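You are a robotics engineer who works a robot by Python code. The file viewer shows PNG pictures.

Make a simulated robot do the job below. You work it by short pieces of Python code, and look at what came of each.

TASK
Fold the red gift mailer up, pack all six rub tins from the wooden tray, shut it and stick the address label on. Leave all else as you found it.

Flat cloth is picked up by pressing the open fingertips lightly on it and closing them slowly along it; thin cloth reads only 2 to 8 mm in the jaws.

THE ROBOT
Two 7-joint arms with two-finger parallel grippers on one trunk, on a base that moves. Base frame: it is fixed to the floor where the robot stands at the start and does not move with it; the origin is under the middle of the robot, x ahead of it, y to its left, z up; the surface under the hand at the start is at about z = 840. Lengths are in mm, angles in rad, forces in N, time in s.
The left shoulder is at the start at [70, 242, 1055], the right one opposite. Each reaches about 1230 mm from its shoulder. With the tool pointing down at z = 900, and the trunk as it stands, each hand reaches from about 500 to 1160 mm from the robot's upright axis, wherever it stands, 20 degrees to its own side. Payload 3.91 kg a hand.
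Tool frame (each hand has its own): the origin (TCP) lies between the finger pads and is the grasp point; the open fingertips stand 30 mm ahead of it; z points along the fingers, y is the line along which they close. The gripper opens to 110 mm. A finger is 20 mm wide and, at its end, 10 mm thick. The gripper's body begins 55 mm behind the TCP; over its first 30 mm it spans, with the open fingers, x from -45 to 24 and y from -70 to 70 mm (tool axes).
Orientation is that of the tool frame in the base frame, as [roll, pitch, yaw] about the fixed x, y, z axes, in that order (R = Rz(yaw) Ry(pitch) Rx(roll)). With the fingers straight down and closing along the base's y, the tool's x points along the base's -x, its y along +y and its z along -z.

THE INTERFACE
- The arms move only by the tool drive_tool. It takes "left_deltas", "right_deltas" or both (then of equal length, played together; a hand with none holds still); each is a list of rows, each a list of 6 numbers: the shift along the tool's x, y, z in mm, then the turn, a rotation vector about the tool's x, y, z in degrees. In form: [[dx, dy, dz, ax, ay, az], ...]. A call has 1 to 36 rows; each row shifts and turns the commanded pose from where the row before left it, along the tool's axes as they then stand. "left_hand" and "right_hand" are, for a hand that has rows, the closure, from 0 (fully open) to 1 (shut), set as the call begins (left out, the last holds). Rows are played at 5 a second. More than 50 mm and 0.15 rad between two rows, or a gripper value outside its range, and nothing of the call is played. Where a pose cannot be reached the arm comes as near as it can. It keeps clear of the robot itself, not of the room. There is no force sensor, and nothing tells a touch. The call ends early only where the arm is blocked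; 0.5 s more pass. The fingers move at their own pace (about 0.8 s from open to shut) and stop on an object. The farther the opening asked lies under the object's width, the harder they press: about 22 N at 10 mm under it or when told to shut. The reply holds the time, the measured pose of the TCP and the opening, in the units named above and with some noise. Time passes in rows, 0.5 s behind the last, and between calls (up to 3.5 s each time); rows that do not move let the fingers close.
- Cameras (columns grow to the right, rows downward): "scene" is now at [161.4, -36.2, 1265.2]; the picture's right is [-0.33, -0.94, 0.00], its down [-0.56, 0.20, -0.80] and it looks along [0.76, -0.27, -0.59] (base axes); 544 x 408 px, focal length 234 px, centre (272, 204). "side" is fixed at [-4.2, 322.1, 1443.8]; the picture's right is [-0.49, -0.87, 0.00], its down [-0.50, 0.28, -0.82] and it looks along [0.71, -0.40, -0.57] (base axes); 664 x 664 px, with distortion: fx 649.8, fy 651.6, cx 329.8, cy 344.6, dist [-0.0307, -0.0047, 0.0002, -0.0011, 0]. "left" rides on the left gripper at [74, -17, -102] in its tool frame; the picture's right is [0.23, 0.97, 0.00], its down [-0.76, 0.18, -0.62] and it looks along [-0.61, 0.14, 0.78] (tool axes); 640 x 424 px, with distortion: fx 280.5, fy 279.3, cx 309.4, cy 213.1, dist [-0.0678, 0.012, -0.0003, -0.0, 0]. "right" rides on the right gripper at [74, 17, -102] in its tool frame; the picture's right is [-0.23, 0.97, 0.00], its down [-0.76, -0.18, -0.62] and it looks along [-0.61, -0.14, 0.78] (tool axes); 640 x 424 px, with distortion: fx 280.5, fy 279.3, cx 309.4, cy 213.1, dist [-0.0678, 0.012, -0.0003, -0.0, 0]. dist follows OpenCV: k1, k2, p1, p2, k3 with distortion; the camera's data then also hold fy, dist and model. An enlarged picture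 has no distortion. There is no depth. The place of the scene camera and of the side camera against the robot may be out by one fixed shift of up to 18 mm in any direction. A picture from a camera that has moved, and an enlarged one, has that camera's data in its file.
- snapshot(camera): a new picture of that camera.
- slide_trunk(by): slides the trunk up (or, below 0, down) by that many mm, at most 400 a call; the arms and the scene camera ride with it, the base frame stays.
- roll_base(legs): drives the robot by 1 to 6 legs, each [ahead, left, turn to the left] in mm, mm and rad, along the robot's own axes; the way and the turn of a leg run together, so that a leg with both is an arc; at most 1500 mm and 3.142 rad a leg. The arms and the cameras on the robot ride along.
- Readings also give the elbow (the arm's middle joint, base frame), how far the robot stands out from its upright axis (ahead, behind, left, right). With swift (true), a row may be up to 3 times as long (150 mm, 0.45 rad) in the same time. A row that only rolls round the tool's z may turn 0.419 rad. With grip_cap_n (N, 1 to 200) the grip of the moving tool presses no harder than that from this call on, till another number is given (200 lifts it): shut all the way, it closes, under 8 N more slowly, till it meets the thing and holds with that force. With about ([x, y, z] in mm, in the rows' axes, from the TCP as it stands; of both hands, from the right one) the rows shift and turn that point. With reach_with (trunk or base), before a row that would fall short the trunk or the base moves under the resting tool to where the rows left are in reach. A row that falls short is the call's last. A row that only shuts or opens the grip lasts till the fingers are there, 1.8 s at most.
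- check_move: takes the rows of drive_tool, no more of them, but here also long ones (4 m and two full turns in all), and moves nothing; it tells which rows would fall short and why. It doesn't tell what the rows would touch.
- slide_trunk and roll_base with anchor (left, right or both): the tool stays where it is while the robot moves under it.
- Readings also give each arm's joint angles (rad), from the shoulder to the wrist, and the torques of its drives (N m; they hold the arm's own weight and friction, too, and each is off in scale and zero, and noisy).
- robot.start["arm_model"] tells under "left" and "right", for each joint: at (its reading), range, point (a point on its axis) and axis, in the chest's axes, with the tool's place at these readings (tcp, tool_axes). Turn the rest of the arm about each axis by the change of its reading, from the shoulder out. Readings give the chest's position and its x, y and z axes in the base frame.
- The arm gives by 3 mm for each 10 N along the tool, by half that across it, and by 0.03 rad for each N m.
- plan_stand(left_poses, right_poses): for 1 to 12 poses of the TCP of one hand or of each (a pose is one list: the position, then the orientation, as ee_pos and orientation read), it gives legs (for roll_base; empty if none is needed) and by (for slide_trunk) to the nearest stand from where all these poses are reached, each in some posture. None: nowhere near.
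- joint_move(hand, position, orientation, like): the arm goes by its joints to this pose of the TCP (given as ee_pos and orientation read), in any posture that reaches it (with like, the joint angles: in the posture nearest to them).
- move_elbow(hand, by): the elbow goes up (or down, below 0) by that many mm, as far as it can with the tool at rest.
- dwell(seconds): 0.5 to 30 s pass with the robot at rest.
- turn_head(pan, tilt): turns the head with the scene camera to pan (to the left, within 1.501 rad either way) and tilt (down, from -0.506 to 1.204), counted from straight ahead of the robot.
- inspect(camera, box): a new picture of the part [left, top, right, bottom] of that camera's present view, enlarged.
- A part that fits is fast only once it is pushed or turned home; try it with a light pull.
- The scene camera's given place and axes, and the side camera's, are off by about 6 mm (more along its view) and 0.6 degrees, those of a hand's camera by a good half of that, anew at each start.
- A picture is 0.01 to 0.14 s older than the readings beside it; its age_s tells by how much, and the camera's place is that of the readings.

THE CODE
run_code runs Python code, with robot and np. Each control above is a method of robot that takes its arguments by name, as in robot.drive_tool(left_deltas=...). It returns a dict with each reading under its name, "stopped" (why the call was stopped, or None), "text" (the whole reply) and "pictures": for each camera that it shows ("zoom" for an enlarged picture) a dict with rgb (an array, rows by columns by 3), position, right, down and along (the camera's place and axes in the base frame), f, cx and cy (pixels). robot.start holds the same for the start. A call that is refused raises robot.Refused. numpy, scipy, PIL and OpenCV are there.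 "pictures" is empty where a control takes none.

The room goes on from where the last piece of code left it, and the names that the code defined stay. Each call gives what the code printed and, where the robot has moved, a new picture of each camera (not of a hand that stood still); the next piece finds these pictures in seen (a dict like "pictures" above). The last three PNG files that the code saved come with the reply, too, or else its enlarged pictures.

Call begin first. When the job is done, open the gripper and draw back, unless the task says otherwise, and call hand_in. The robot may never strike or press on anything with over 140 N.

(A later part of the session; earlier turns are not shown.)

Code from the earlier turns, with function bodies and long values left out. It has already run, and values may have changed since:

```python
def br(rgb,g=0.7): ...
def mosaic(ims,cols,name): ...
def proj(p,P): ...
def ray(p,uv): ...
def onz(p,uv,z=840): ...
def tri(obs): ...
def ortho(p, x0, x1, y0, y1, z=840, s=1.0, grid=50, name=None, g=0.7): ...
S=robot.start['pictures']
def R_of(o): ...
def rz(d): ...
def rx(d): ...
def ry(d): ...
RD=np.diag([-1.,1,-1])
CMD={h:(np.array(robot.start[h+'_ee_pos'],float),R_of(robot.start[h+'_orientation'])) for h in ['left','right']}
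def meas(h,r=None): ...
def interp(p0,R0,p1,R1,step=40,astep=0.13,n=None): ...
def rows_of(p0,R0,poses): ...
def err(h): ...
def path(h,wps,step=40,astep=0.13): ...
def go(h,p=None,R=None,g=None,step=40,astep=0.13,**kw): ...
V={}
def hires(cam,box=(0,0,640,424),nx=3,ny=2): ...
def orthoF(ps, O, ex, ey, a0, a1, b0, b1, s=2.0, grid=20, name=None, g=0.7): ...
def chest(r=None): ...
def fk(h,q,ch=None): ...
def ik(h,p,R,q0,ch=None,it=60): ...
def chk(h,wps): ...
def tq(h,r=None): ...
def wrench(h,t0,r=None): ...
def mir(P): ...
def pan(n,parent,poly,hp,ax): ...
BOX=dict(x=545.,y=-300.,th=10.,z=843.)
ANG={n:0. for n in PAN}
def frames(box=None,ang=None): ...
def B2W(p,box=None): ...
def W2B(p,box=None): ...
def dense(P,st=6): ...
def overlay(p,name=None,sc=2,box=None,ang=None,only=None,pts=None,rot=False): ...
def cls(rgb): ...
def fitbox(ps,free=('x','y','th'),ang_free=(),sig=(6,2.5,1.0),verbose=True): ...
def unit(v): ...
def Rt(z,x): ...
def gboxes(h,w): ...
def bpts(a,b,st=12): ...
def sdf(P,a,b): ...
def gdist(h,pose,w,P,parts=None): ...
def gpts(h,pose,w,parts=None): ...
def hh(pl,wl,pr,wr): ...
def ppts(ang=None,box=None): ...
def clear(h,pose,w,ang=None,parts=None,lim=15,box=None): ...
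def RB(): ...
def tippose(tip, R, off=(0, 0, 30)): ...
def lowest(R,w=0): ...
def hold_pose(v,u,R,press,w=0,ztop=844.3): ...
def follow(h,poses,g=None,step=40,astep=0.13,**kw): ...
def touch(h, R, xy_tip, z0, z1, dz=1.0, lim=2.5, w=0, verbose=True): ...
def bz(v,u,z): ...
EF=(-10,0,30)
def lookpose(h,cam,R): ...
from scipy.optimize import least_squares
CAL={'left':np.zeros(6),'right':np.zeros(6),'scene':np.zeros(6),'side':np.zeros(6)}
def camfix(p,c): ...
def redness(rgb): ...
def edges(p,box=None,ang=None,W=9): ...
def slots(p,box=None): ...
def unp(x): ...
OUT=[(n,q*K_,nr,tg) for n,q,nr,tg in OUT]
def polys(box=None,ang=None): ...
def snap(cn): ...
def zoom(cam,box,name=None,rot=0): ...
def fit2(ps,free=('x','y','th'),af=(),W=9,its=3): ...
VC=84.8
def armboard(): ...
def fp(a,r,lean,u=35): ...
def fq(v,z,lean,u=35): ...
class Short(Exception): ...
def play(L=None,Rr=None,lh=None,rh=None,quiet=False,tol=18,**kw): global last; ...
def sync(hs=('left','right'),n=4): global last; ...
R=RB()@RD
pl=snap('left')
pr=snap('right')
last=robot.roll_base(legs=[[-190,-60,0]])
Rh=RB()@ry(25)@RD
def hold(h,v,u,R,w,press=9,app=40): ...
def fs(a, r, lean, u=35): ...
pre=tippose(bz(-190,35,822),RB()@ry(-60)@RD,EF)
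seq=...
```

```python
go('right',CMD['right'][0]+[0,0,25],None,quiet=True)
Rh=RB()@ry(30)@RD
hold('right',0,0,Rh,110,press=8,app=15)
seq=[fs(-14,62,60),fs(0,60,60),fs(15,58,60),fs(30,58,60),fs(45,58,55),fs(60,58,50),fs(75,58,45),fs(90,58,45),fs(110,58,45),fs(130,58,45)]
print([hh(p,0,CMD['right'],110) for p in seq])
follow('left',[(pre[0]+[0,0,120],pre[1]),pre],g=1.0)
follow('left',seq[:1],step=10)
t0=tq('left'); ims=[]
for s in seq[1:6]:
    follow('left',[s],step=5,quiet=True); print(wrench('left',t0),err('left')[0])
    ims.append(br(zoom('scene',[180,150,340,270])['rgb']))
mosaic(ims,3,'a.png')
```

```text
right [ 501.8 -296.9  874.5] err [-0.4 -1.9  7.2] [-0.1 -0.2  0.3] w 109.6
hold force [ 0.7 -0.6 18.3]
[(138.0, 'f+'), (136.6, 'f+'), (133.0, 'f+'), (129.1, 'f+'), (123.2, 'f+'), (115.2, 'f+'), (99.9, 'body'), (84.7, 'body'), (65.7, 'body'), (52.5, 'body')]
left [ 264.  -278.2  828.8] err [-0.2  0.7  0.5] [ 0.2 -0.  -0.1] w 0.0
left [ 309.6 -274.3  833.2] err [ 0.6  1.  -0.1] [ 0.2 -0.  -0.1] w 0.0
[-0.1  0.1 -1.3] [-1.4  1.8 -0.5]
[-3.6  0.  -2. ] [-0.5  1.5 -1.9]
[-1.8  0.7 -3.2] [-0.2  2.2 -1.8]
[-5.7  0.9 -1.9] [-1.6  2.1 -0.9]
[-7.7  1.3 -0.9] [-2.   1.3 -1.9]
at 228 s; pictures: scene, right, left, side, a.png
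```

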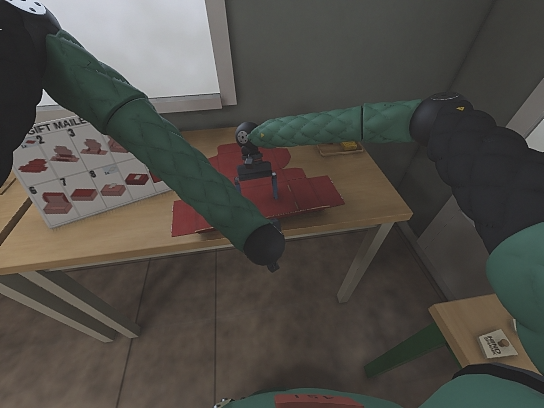

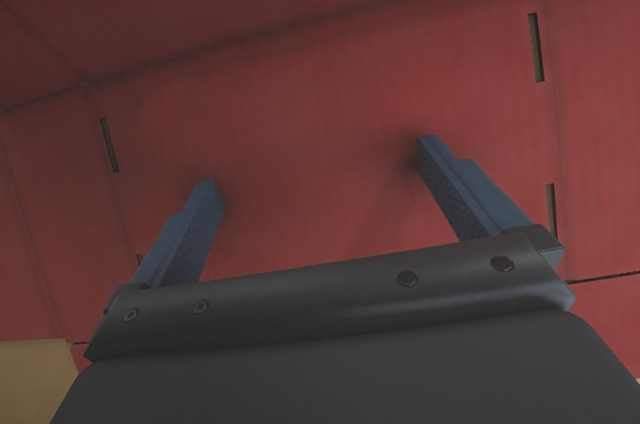

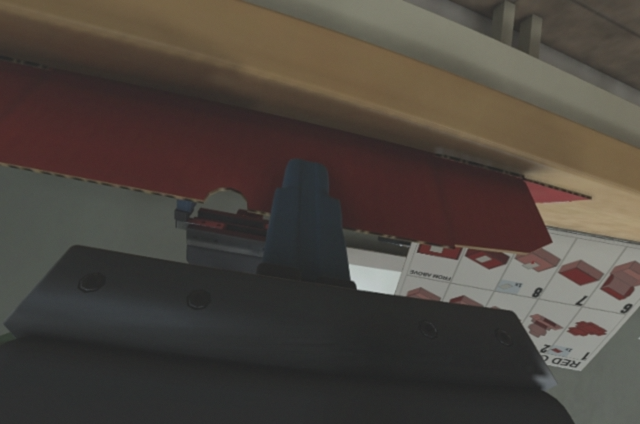

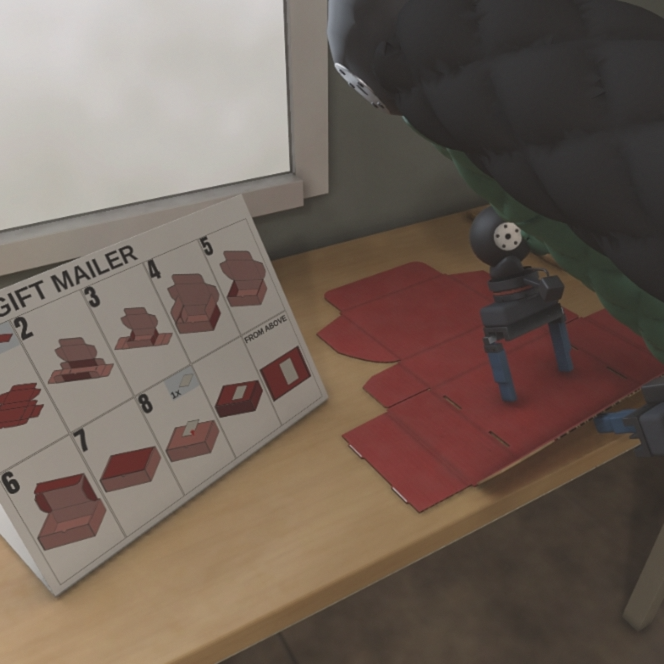

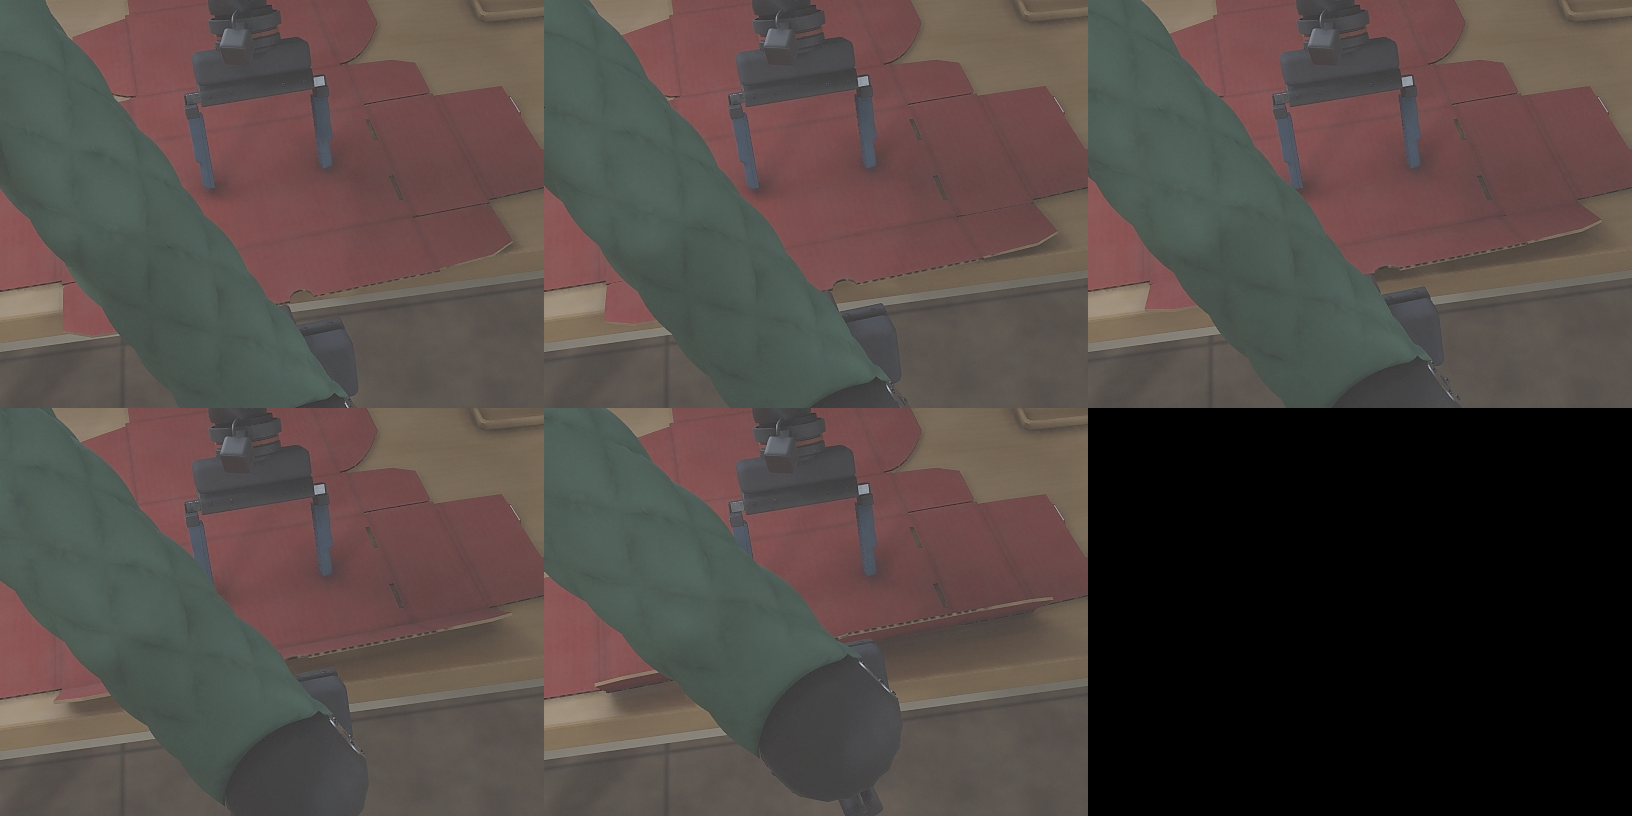

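```python
follow('left',[fs(75,58,45),fs(93,58,45)],step=5); print(wrench('left',t0))
follow('left',[fs(75,58,45),fs(55,58,50),fs(30,75,50),fs(30,130,30)],step=8)
follow('left',[tippose(bz(-170,60,990),RB()@ry(-10)@RD,EF)])
pl=snap('left'); pr=snap('right')
ANG['F']=60
fit2([pr])
fitbox([pl],free=(),ang_free=('F',),sig=(10,3))
overlay(pl,'a.png',rot=True)
zoom('scene',[160,140,360,290],'b.png')
```

```text
left [ 372.4 -268.7  914.3] err [-2.3  1.4  0.2] [0.1 0.1 0.1] w 0.0
[-7.6  1.8  1.6]
left [ 263.6 -276.9  928.4] err [-0.5  2.   0.4] [-0.2  0.2  0.1] w 0.0
left [ 298.3 -250.7 1018.1] err [0.3 0.5 0.3] [0.1 0.3 0. ] w 0.0
{'x': 487.1, 'y': -297.9, 'th': 4.9, 'z': 843.1} {} n [13] res 0.21
{'x': 487.1, 'y': -297.9, 'th': 4.9, 'z': 843.1} {'F': 105.0}
at 235 s; pictures: scene, left, side, a.png, b.png
```

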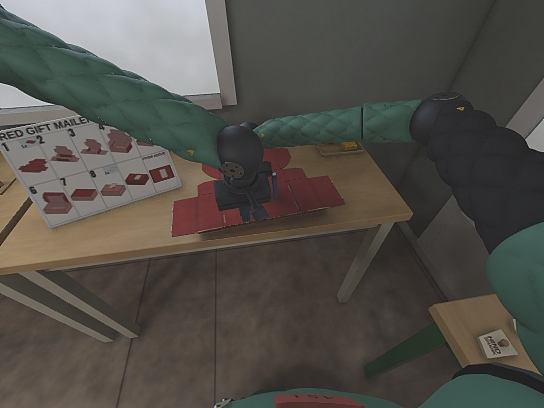

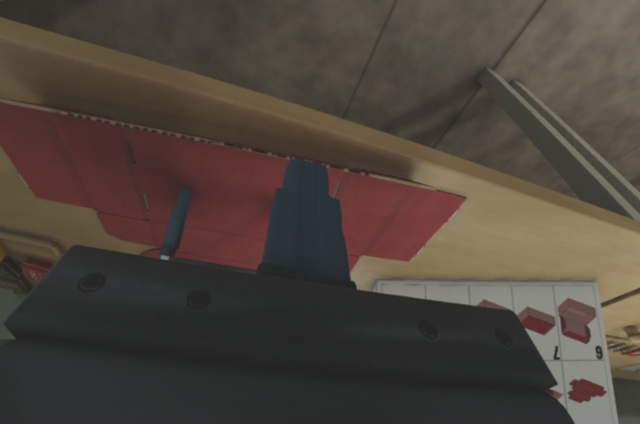

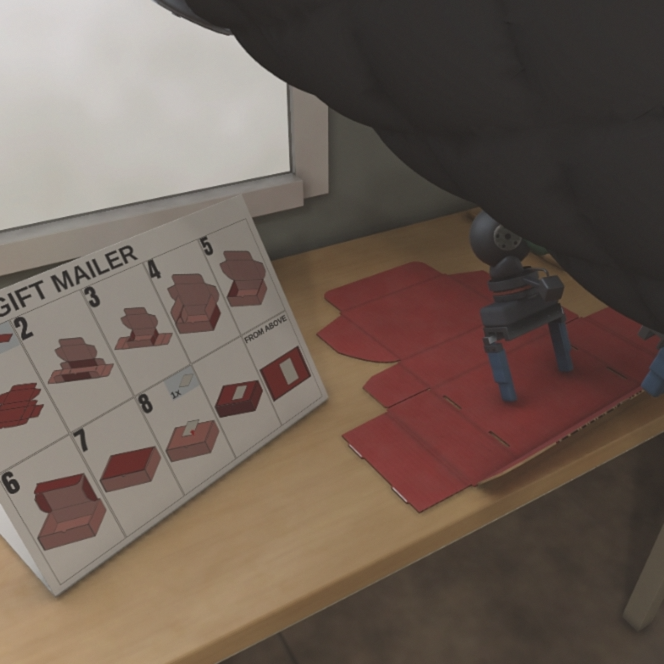

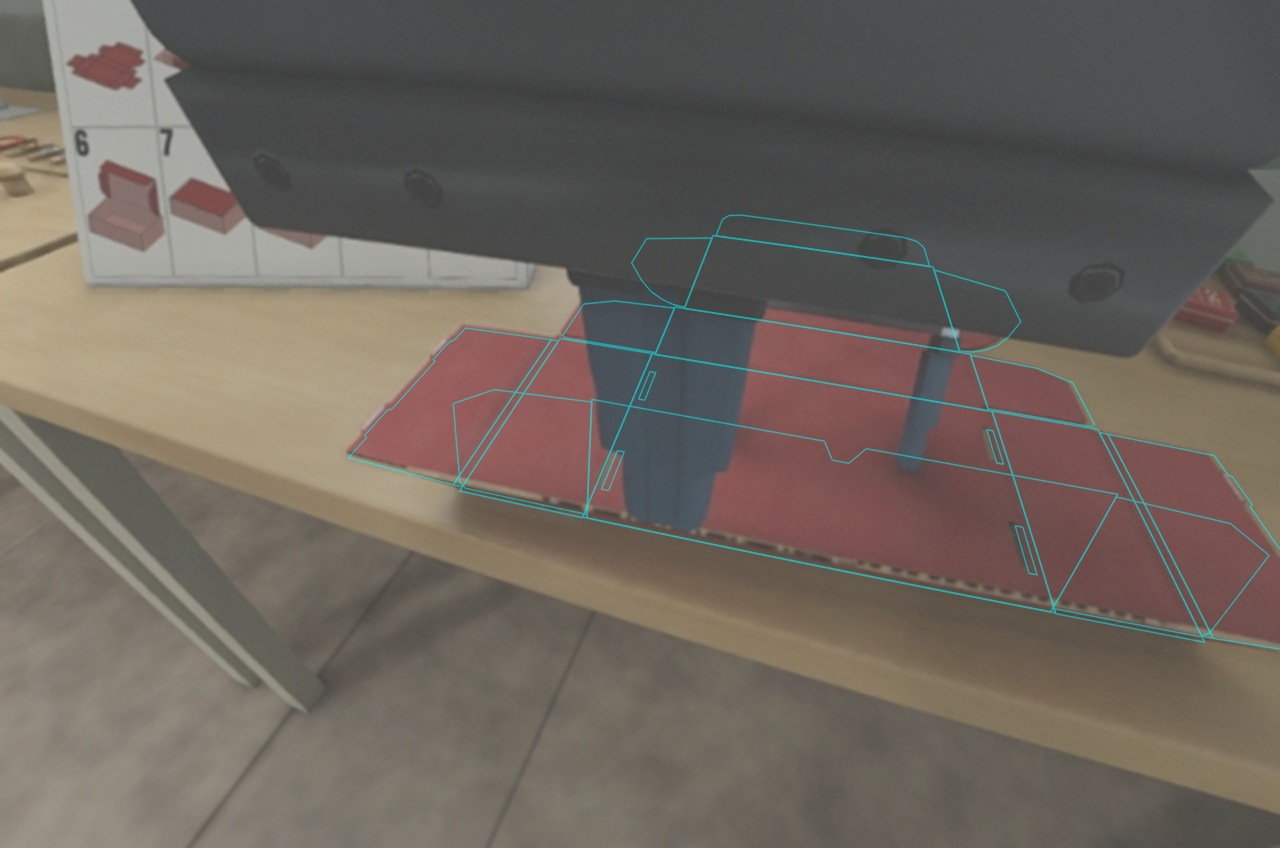

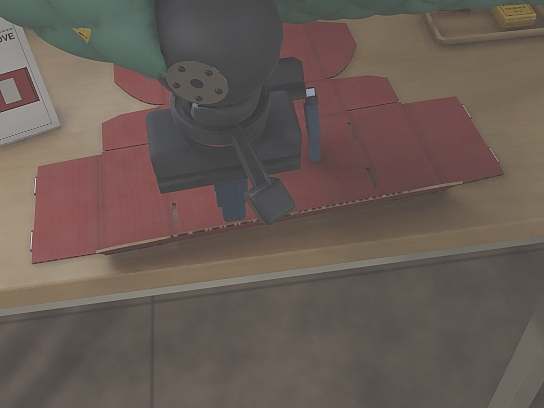

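```python
def solveang(p,n,a,b,uv,joint=None,rng=(-10,185),setit=True):
    # the edge a-b (flat coordinates) of panel n passes through pixel uv
    joint=joint or n; o,d=ray(p,uv); out=[]
    As=np.arange(rng[0],rng[1],0.5)
    for t in As:
        R,tt=frames(None,{joint:t})[n]; A=R@np.r_[a,0]+tt; B=R@np.r_[b,0]+tt
        if np.allclose(a,b): out.append(np.linalg.norm(np.cross(A-o,d)))
        else:
            nn=unit(np.cross(B-A,d)); out.append(abs((A-o)@nn))
    out=np.array(out); k=[i for i in range(1,len(As)-1) if out[i]<=out[i-1] and out[i]<=out[i+1]]
    print(joint,[(As[i],round(out[i],1)) for i in k])
    if setit and k: ANG[joint]=float(As[min(k,key=lambda i:out[i])])
def un2(u,v): return (640-u/2,424-v/2)
solveang(pl,'F',(-161,-100),(-161,100),un2(800,553),rng=(0,130))
# calibrate the side camera on the flat blank of the start pictures
sv=dict(BOX); sa=dict(ANG); ANG['F']=0
BOX.update(x=560.6,y=-283.1,th=11.8)
fit2([camfix(V['r2'],CAL['right']),camfix(V['r3'],CAL['right']),camfix(S['right'],CAL['right']),camfix(V['r1'],CAL['right'])])
def calcam(ps,c0,W=(14,9,6),prior=(12,0.8)):
    c=np.array(c0,float)
    for w_ in W:
        OB=[edges(camfix(p,c),None,None,w_)+slots(camfix(p,c)) for p in ps]; T=frames()
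        def res(c):
            out=[c[:3]/prior[0],c[3:]/prior[1]]
            for p,ob in zip(ps,OB):
                X=np.array([T[n][0]@q+T[n][1] for n,q,_,_ in ob])
                out.append(((proj(camfix(p,c),X)-np.array([o[2] for o in ob]))*np.array([o[3] for o in ob])).sum(1))
            return np.concatenate(out)
        r=least_squares(res,c,loss='soft_l1'); c=r.x
    print(np.round(c,2),[len(o) for o in OB],np.abs(r.fun).mean()); return c
CAL['side']=calcam([S['side']],np.zeros(6),W=(20,20,12,8,6))
CAL['scene']=calcam([S['scene']],np.zeros(6),W=(8,6,5))
overlay(camfix(S['side'],CAL['side']),'a.png');overlay(camfix(S['scene'],CAL['scene']),'b.png')
BOX.update(sv); ANG.update(sa)
overlay(zoom('scene',[160,140,360,290]),'c.png')
```

```text
F [(np.float64(56.5), np.float64(0.2))]
{'x': 556.9, 'y': -283.7, 'th': 12.0, 'z': 843.1} {} n [130, 113, 139, 124] res 0.32
[-3.65  6.78  8.36 -0.16 -0.07  0.13] [256] 0.23648513905645707
[-4.57 11.52 -2.72 -0.62 -0.1   0.56] [263] 0.1675744809219401
at 235 s; pictures: a.png, b.png, c.png
```

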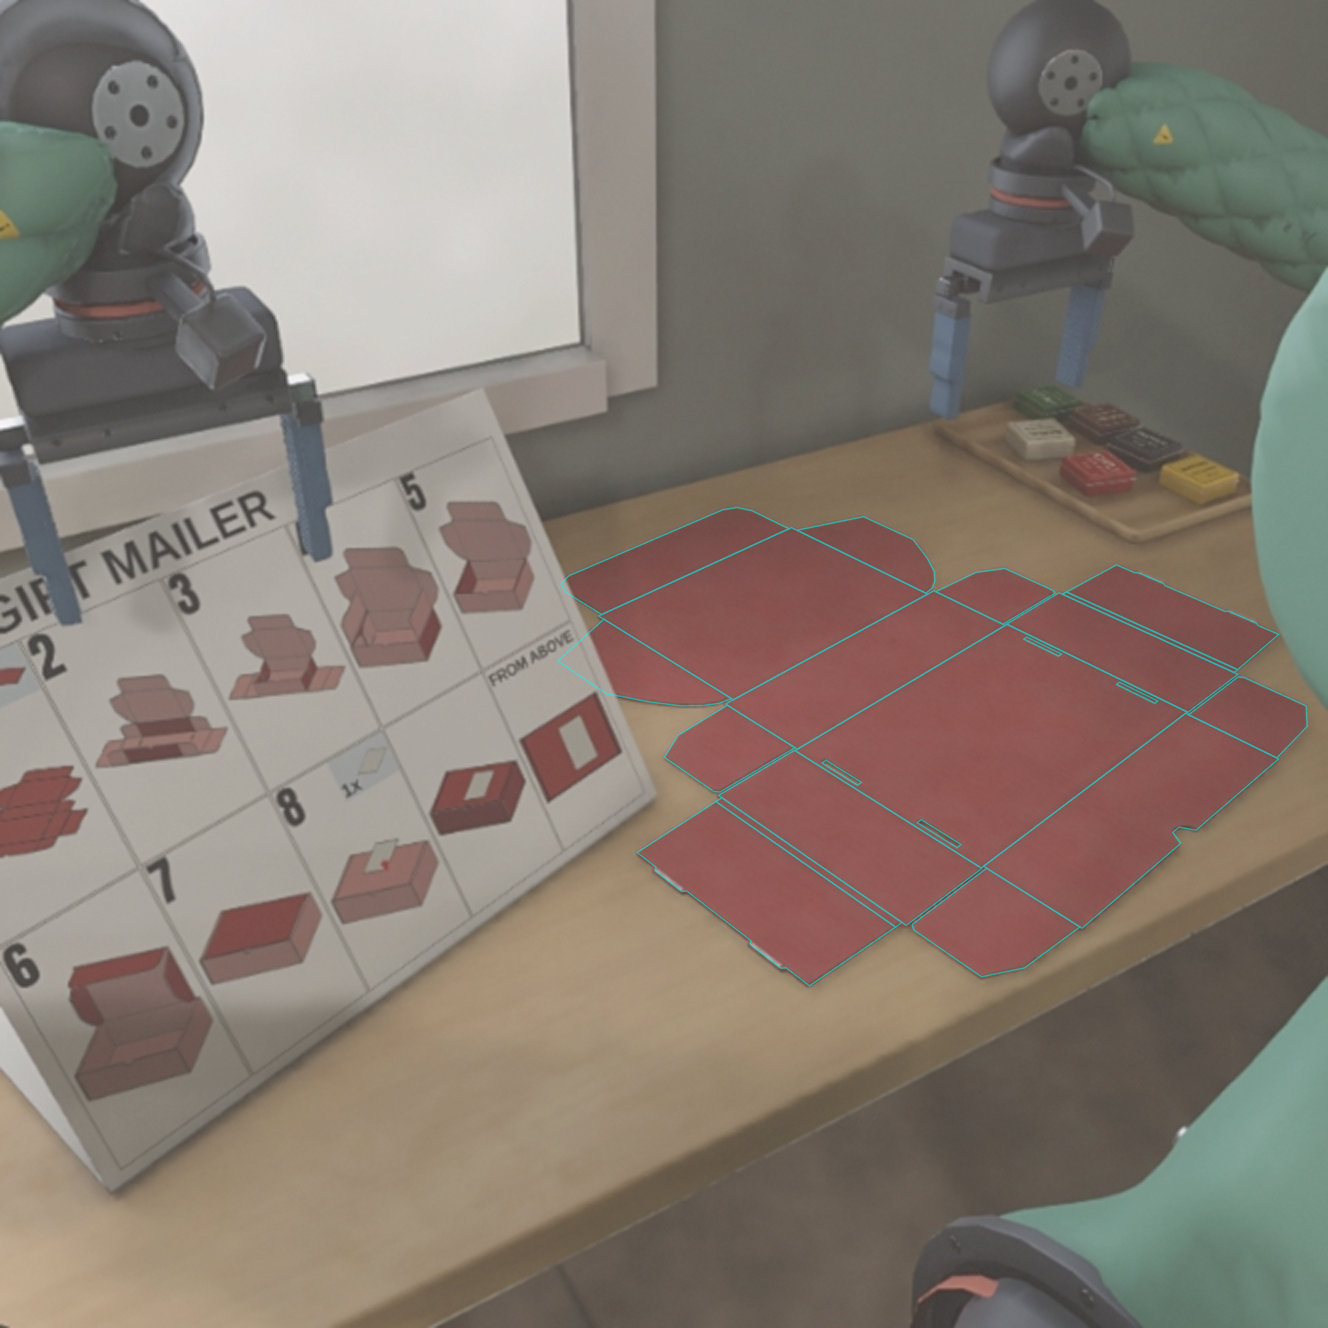

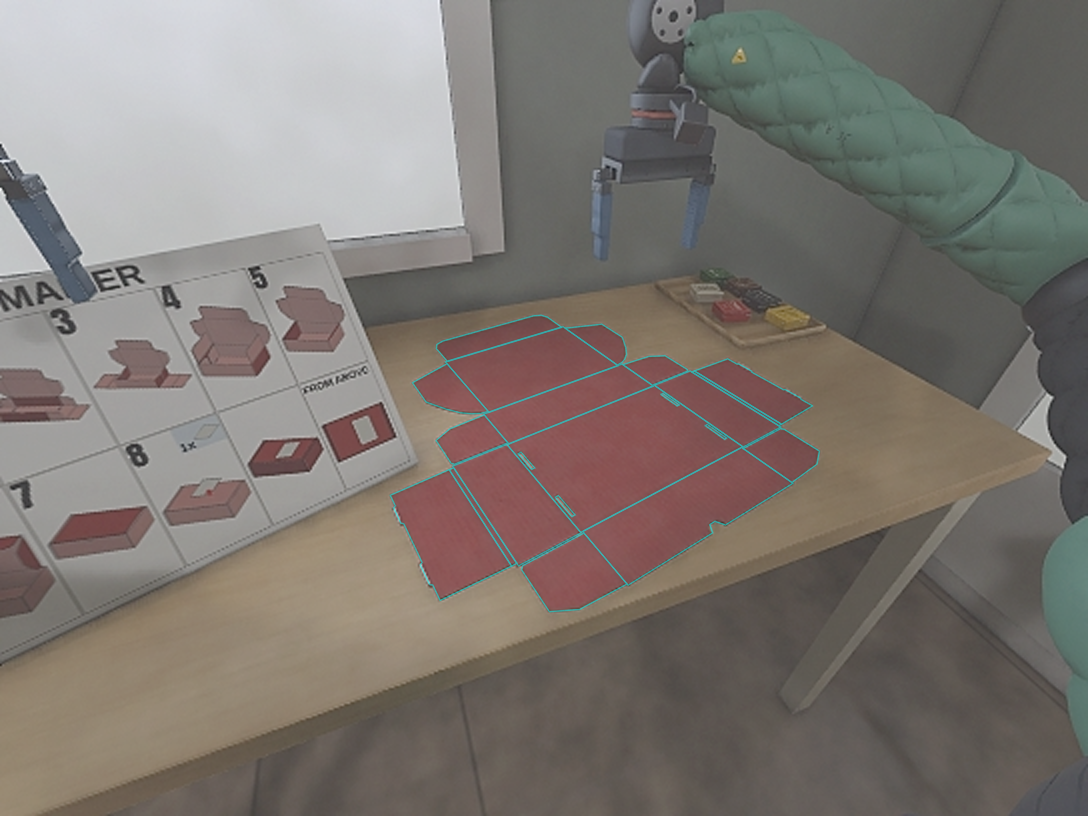

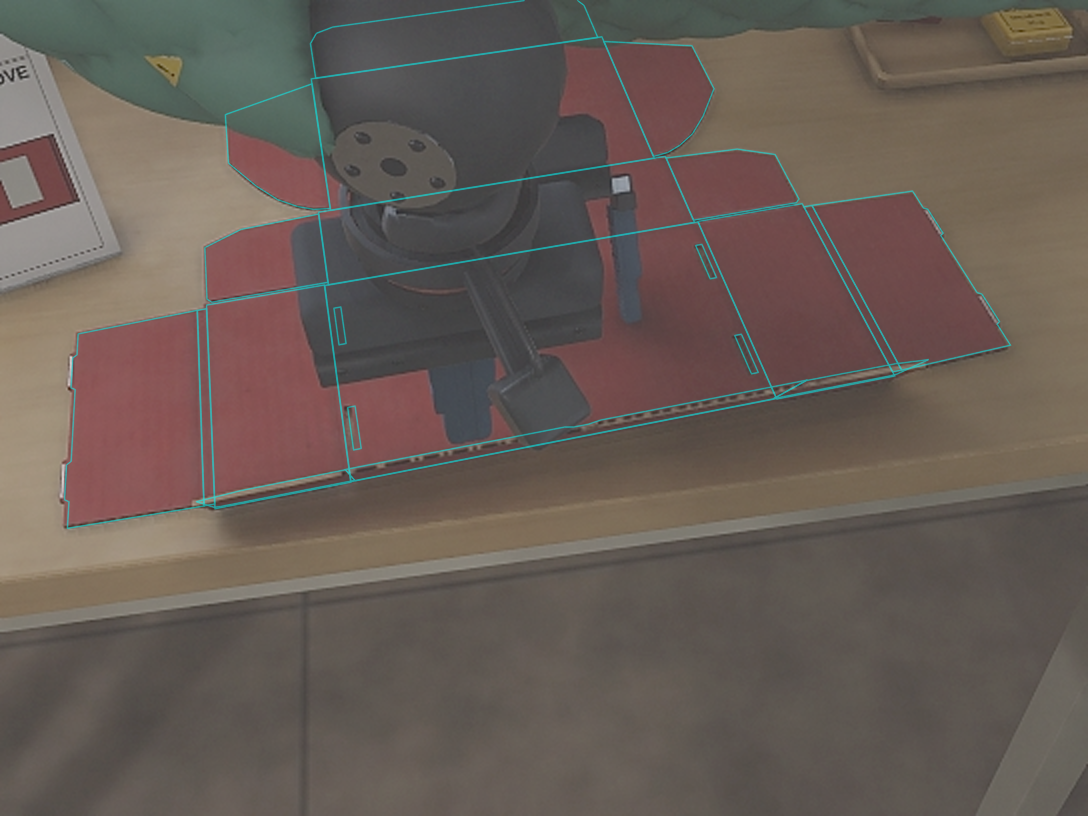

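```python
follow('left',[fs(35,110,40),fs(45,60,50)],quiet=True)
t0=tq('left')
follow('left',[fs(a,58,45) for a in (60,75,90,105,117,128)],step=6); print(wrench('left',t0))
tip=W2B(meas('left')[0]+meas('left')[1]@EF); print(tip,np.degrees(np.arctan2(tip[2]+1,-(tip[0]+VC))))
ANG['F']=128
overlay(zoom('scene',[160,140,360,290]),'a.png')
follow('left',[fs(a,58,45) for a in (110,90,70)]+[fs(40,100,45)],step=8)
follow('left',[tippose(bz(-190,160,1000),RB()@ry(-10)@RD,EF)])
ANG['F']=90
ps=zoom('scene',[160,140,360,290]); overlay(ps,'b.png')
```

```text
left [ 406.3 -270.2  903.2] err [-0.7 -0.5  1.4] [ 0.1 -0.2  0.1] w 0.0
[-7.1  0.2  5.9]
[-49.75354195  34.5913042   46.08375773] 126.66188971853984
left [ 294.8 -279.3  920.2] err [-0.3  0.  -0.2] [ 0.2 -0.   0.2] w 0.0
left [ 266.7 -152.7 1026.9] err [-2.3  3.4 -0.9] [-0.1  0.  -0.2] w 0.0
at 246 s; pictures: scene, left, side, a.png, b.png
```

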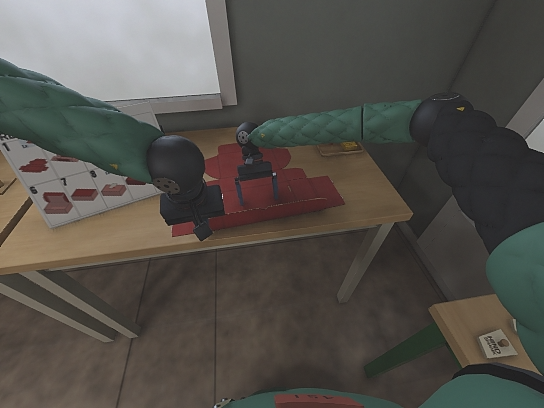

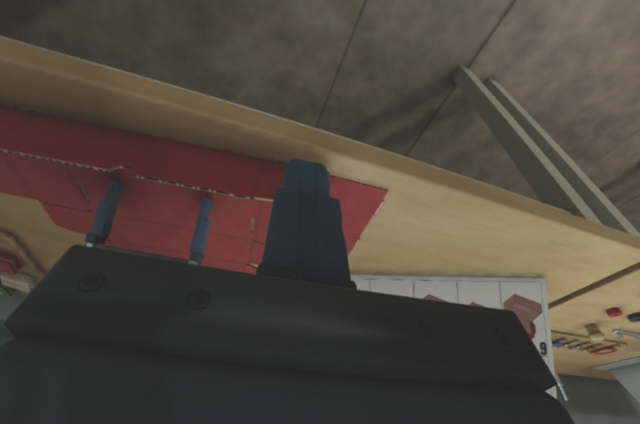

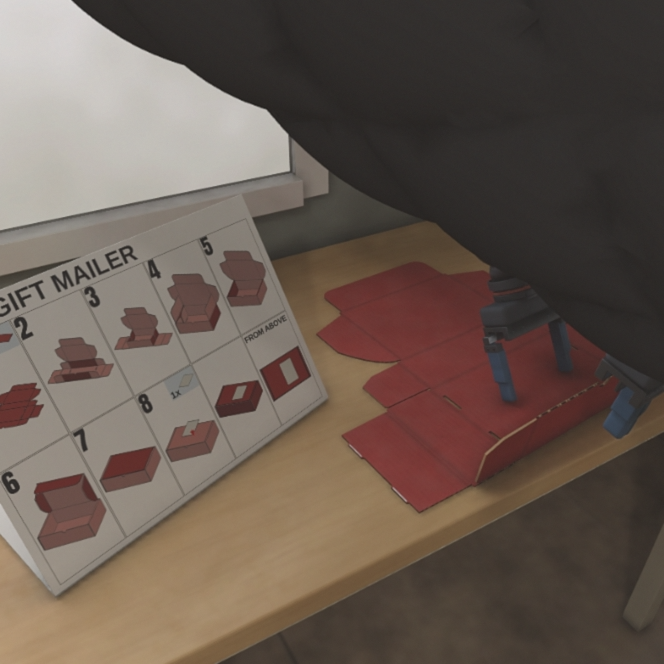

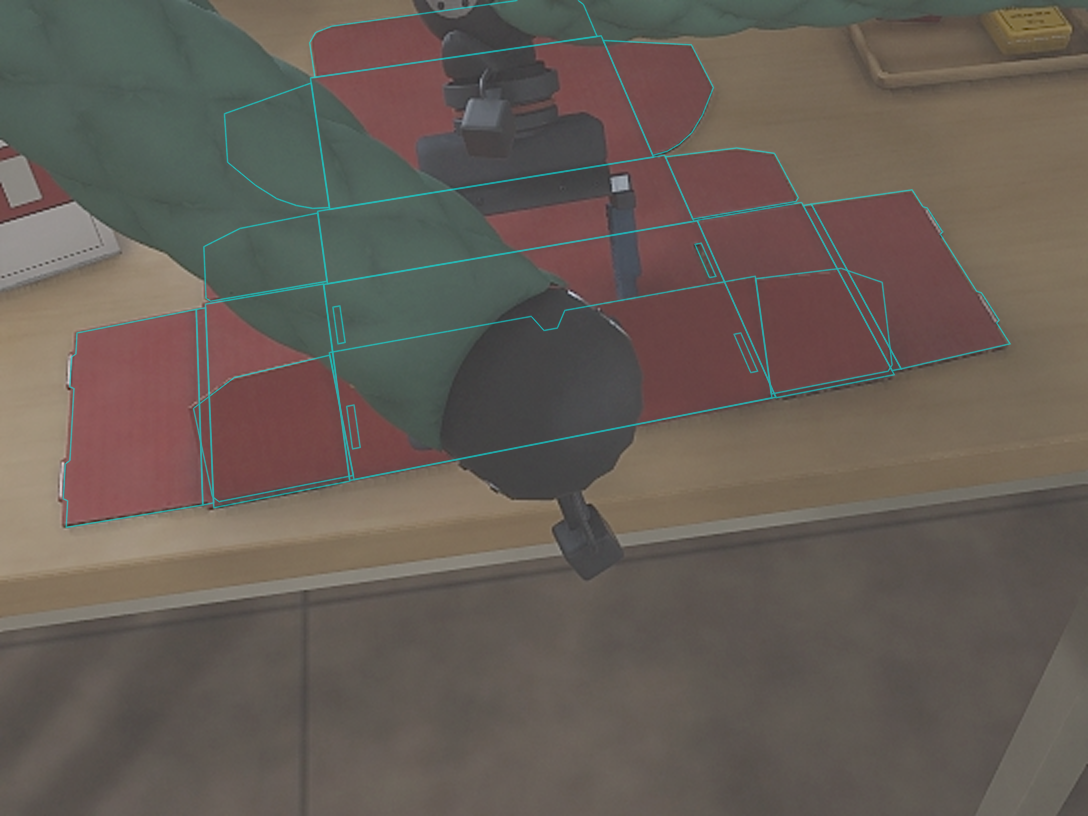

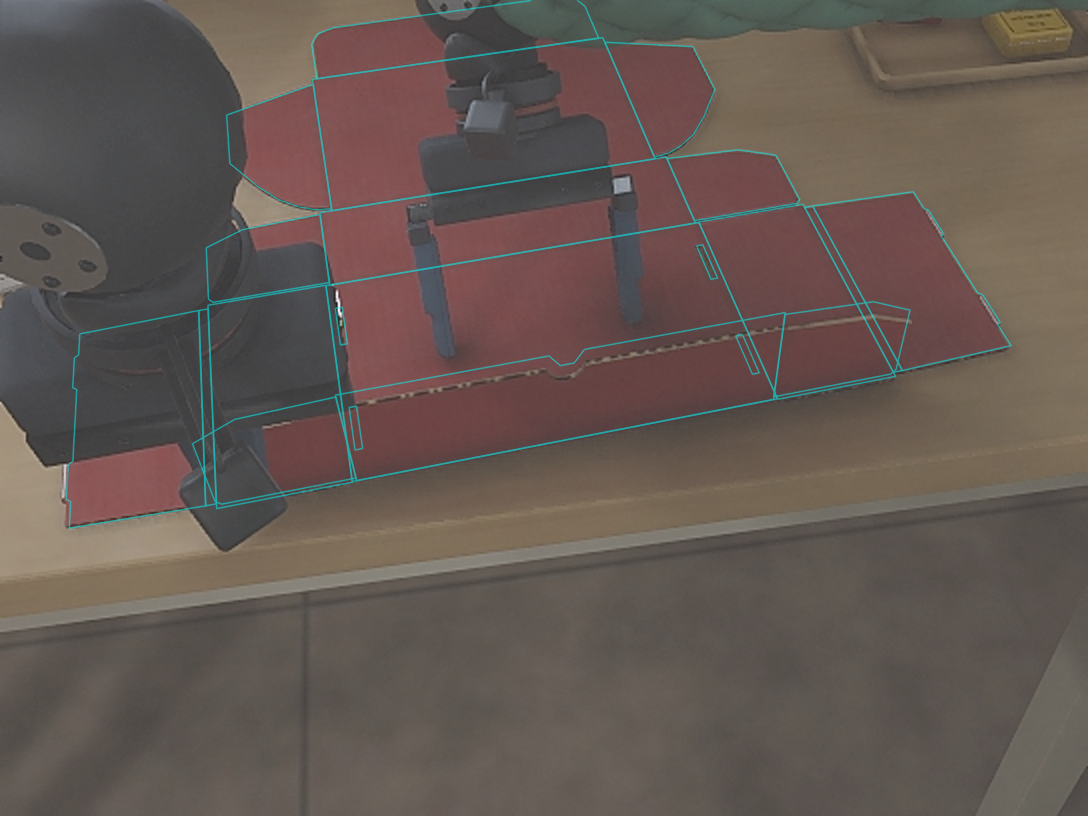

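```python
solveang(ps,'F',(-161,-100),(-161,100),(700/2,343/2),rng=(40,130))
last=robot.dwell(seconds=20)
ps=zoom('scene',[160,140,360,290]); overlay(ps,'a.png')
print([hh(fs(a,58,45),0,CMD['right'],110) for a in (130,141)],clear('right',CMD['right'],110,{'F':142}))
follow('left',[fs(35,110,40),fs(60,60,45)],quiet=True)
follow('left',[fs(a,58,45) for a in (75,90,105,117,128,135,141)],step=6)
tip=W2B(meas('left')[0]+meas('left')[1]@EF); print(tip,np.degrees(np.arctan2(tip[2]+1,-(tip[0]+VC))))
follow('left',[fs(a,58,45) for a in (125,110,90,70)]+[fs(40,100,45)],step=8)
follow('left',[tippose(bz(-190,200,1020),RB()@ry(-10)@RD,EF)])
ANG['F']=90
ps=zoom('scene',[160,140,360,290]); overlay(ps,'b.png')
```

```text
F [(np.float64(82.0), np.float64(0.2))]
[(52.6, 'body'), (45.1, 'f+')] {'base': (-3.6, 'f-')}
left [ 412.4 -266.4  896. ] err [-3.9  2.5  3.4] [0.2 0.1 0.1] w 0.0
[-43.41979805  37.88588547  38.74245592] 136.15655961827918
left [ 293.  -277.9  920.4] err [-2.1  1.4 -0. ] [0.1 0.3 0.1] w 0.0
left [ 262.8 -114.  1047. ] err [-2.8  2.3 -0.8] [-0.1  0.   0.1] w 0.0
at 279 s; pictures: scene, left, side, a.png, b.png
```

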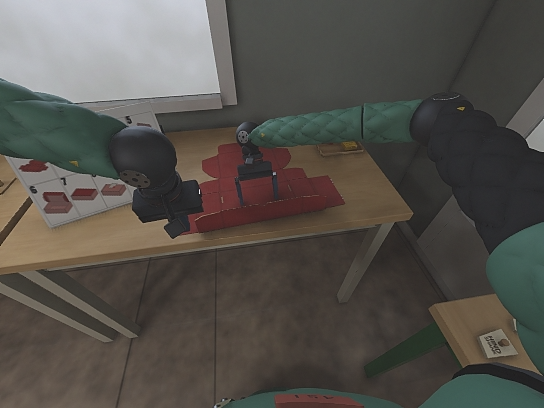

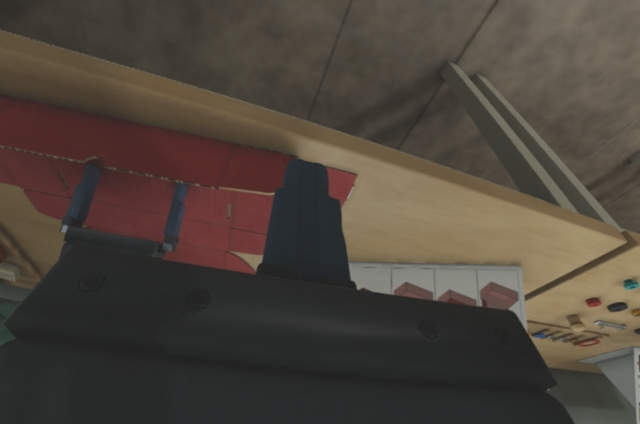

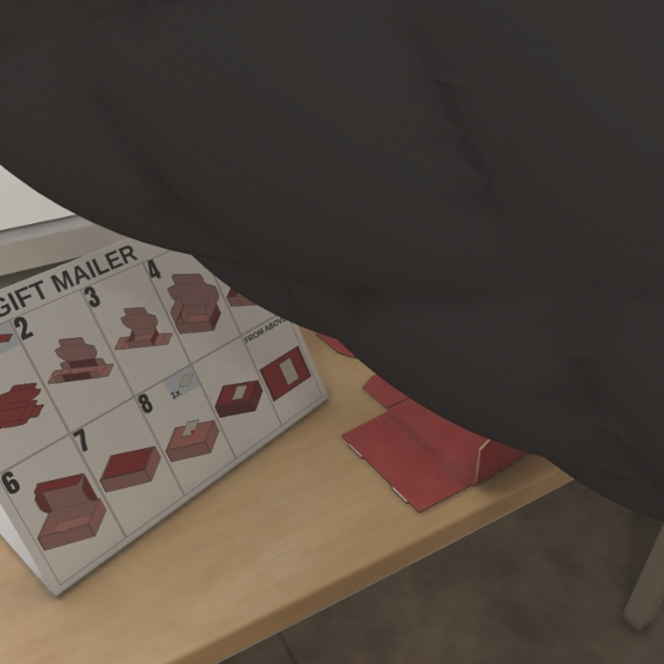

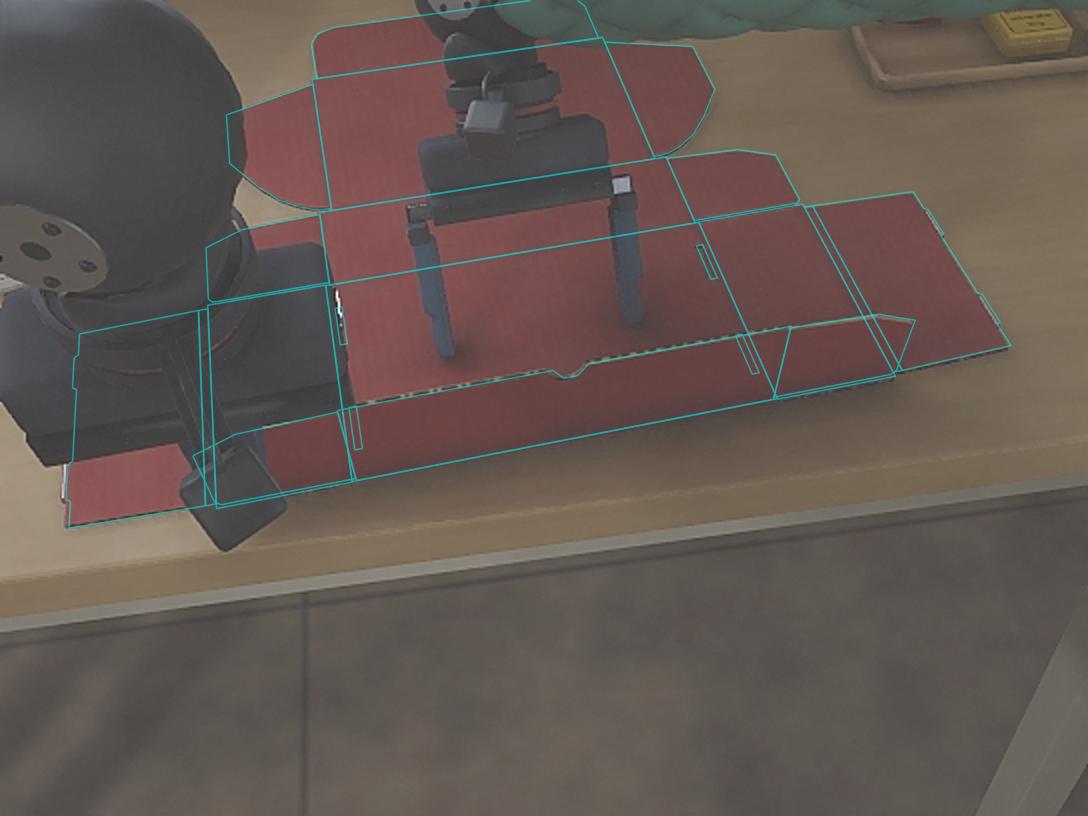

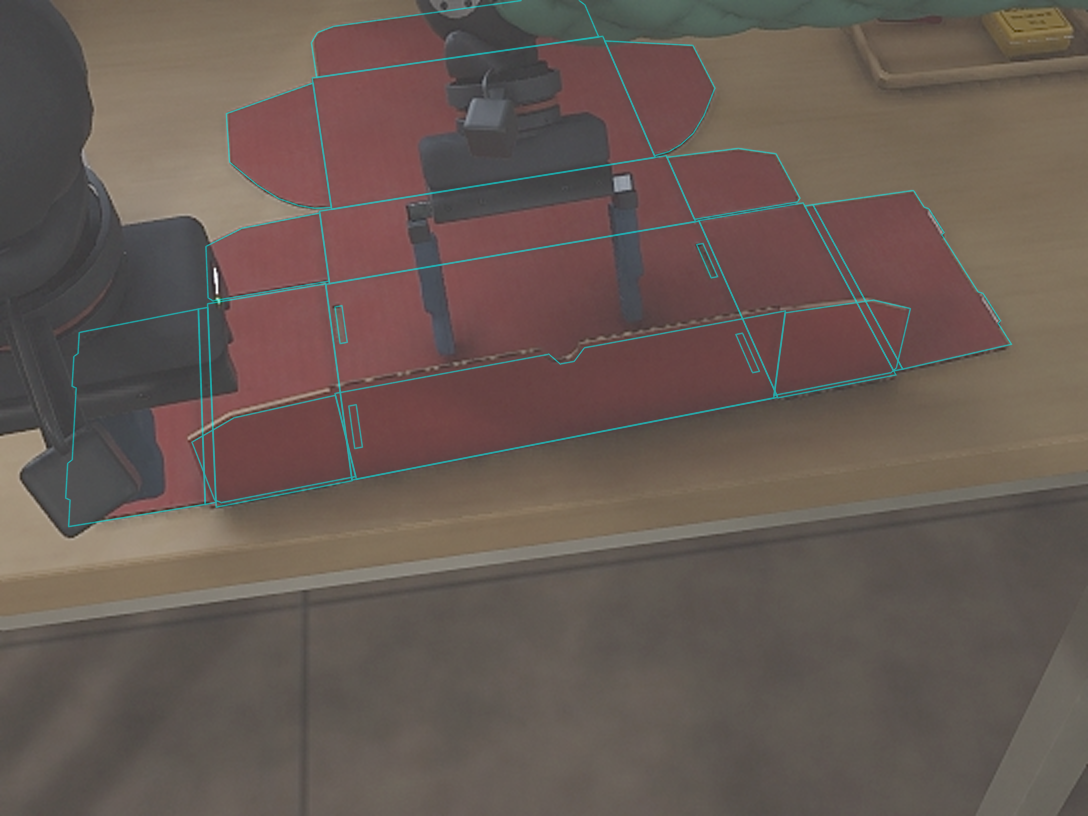

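```python
ANG['F']=91.5
go('right',CMD['right'][0]+[10,0,110],None)
go('right',[560,-600,1050],RD,g=1.0)
Rg=RB()@rz(90)@RD
follow('left',[tippose(bz(-VC,25,1000),Rg)],g=1-50/110)
follow('left',[tippose(bz(-VC,25,935),Rg)])
pl=snap('left'); pr=snap('right')
fit2([pl,pr])
overlay(pl,'a.png')
```

```text
right [ 508.9 -295.2  976.6] err [-3.3 -0.2 -0.7] [-0.2 -0.3  0.2] w 110.1
right [ 557.7 -601.7 1050.5] err [-2.3 -1.7  0.5] [-0.1  0.1 -0.1] w 0.3
left [ 398.5 -279.6 1029.6] err [-1.9  0.7 -0.4] [-0.1  0.  -0.2] w 49.9
left [ 398.4 -280.1  964.8] err [-2.   0.2 -0.2] [-0.1 -0.  -0.2] w 49.9
{'x': 489.7, 'y': -293.9, 'th': 3.9, 'z': 843.1} {} n [26, 81] res 0.87
at 287 s; pictures: scene, right, left, side, a.png
```

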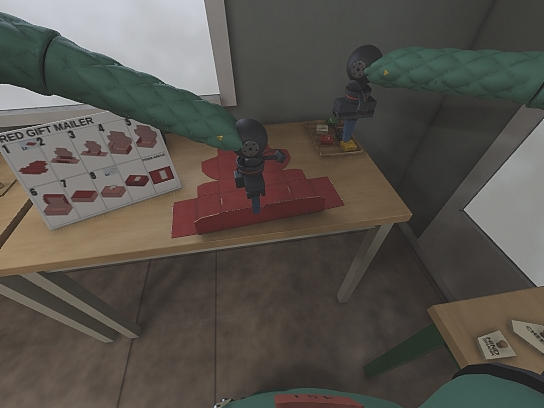

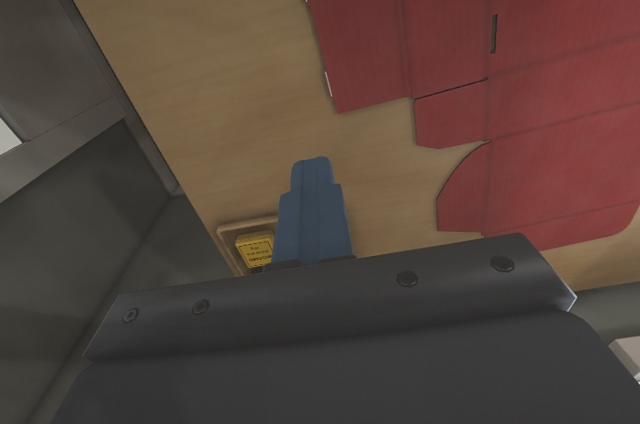

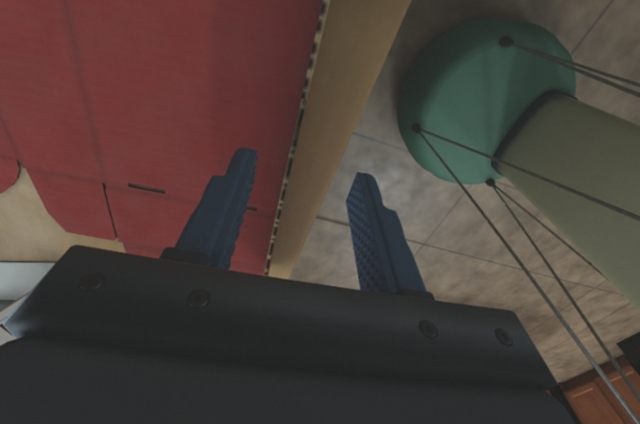

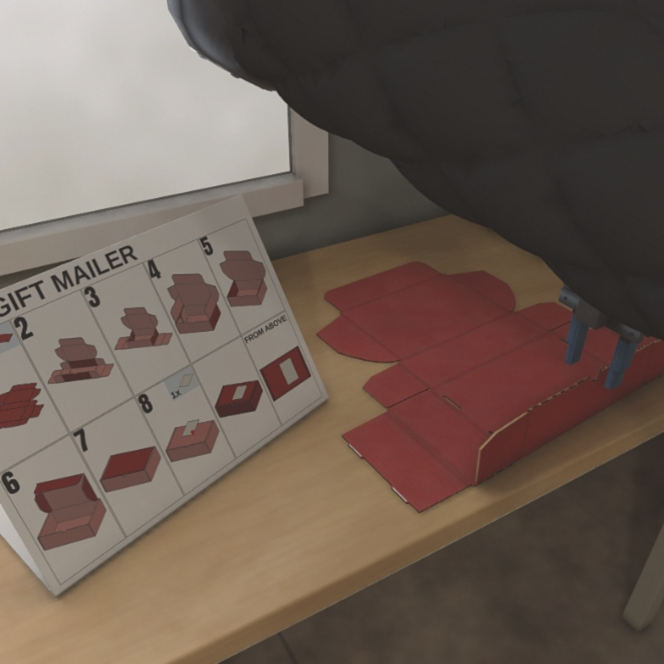

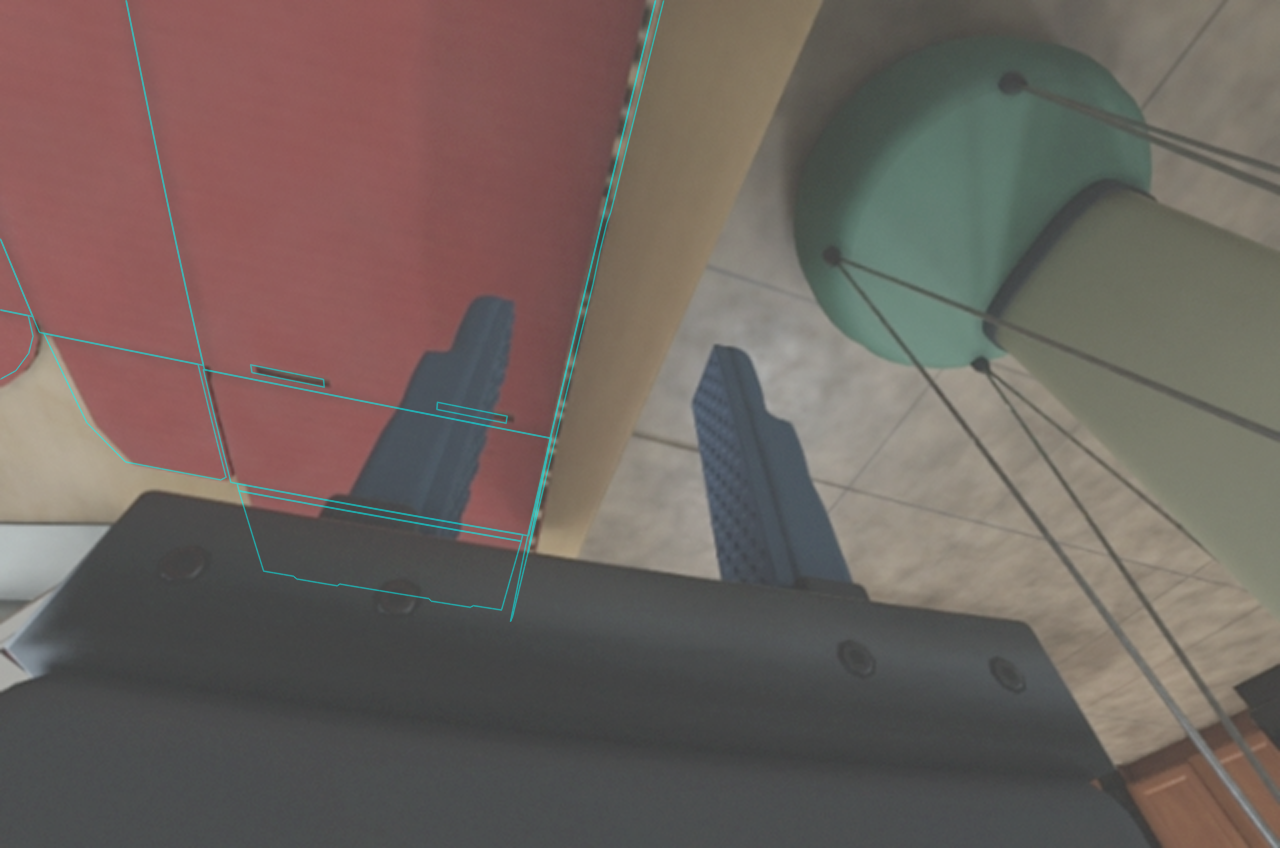

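```python
OUT_ALL=list(OUT)
def useonly(names=None,skip=()):
    global OUT
    OUT=[o for o in OUT_ALL if (names is None or o[0] in names) and o[0] not in skip]
useonly(skip=('F','eFL','eFR'))
BOX.update(x=487.1,y=-297.9,th=4.9)
fit2([pl,pr,snap('side')])
Rg=RB()@rz(90)@RD
follow('left',[tippose(bz(-VC+1,25,868),Rg)],step=20)
play(lh=1.0)
def rigid(pose,Rm,c,t=(0,0,0)):
    c=np.array(c,float); return Rm@(pose[0]-c)+c+np.array(t,float),Rm@pose[1]
g0=CMD['left']; c0=B2W([0,0,0]); tgt=np.array([478,-320,c0[2]])
g1=rigid(g0,rz(-BOX['th']),c0,tgt-c0+[0,0,3])
follow('left',[(g0[0]+[0,0,3],g0[1]),g1],step=8,astep=0.03)
BOX.update(x=478,y=-320,th=0)
hinge=B2W([-VC,0,3])
follow('left',[rigid(g1,ry(-a),hinge) for a in (5,10,15,20,25,30)],astep=0.06)
overlay(zoom('scene',[160,120,360,270]),'a.png')
```

```text
{'x': 487.2, 'y': -295.7, 'th': 4.5, 'z': 843.1} {} n [15, 81, 160] res 0.29
left [ 400.4 -276.4  899.2] err [-1.4  0.9  1.2] [-0.   0.1 -0.2] w 49.9
left [ 400.3 -276.8  899.5] err [-1.5  0.5  1.5] [ 0.1 -0.  -0.2] w 2.7
left [ 392.5 -294.6  900.5] err [-1.7  0.4 -0.5] [0.1 0.1 0.3] w 2.7
left [ 364.7 -294.1  893.2] err [-1.9  0.9 -0.9] [-0.2  0.  -0.3] w 2.7
at 293 s; pictures: scene, left, side, a.png
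```

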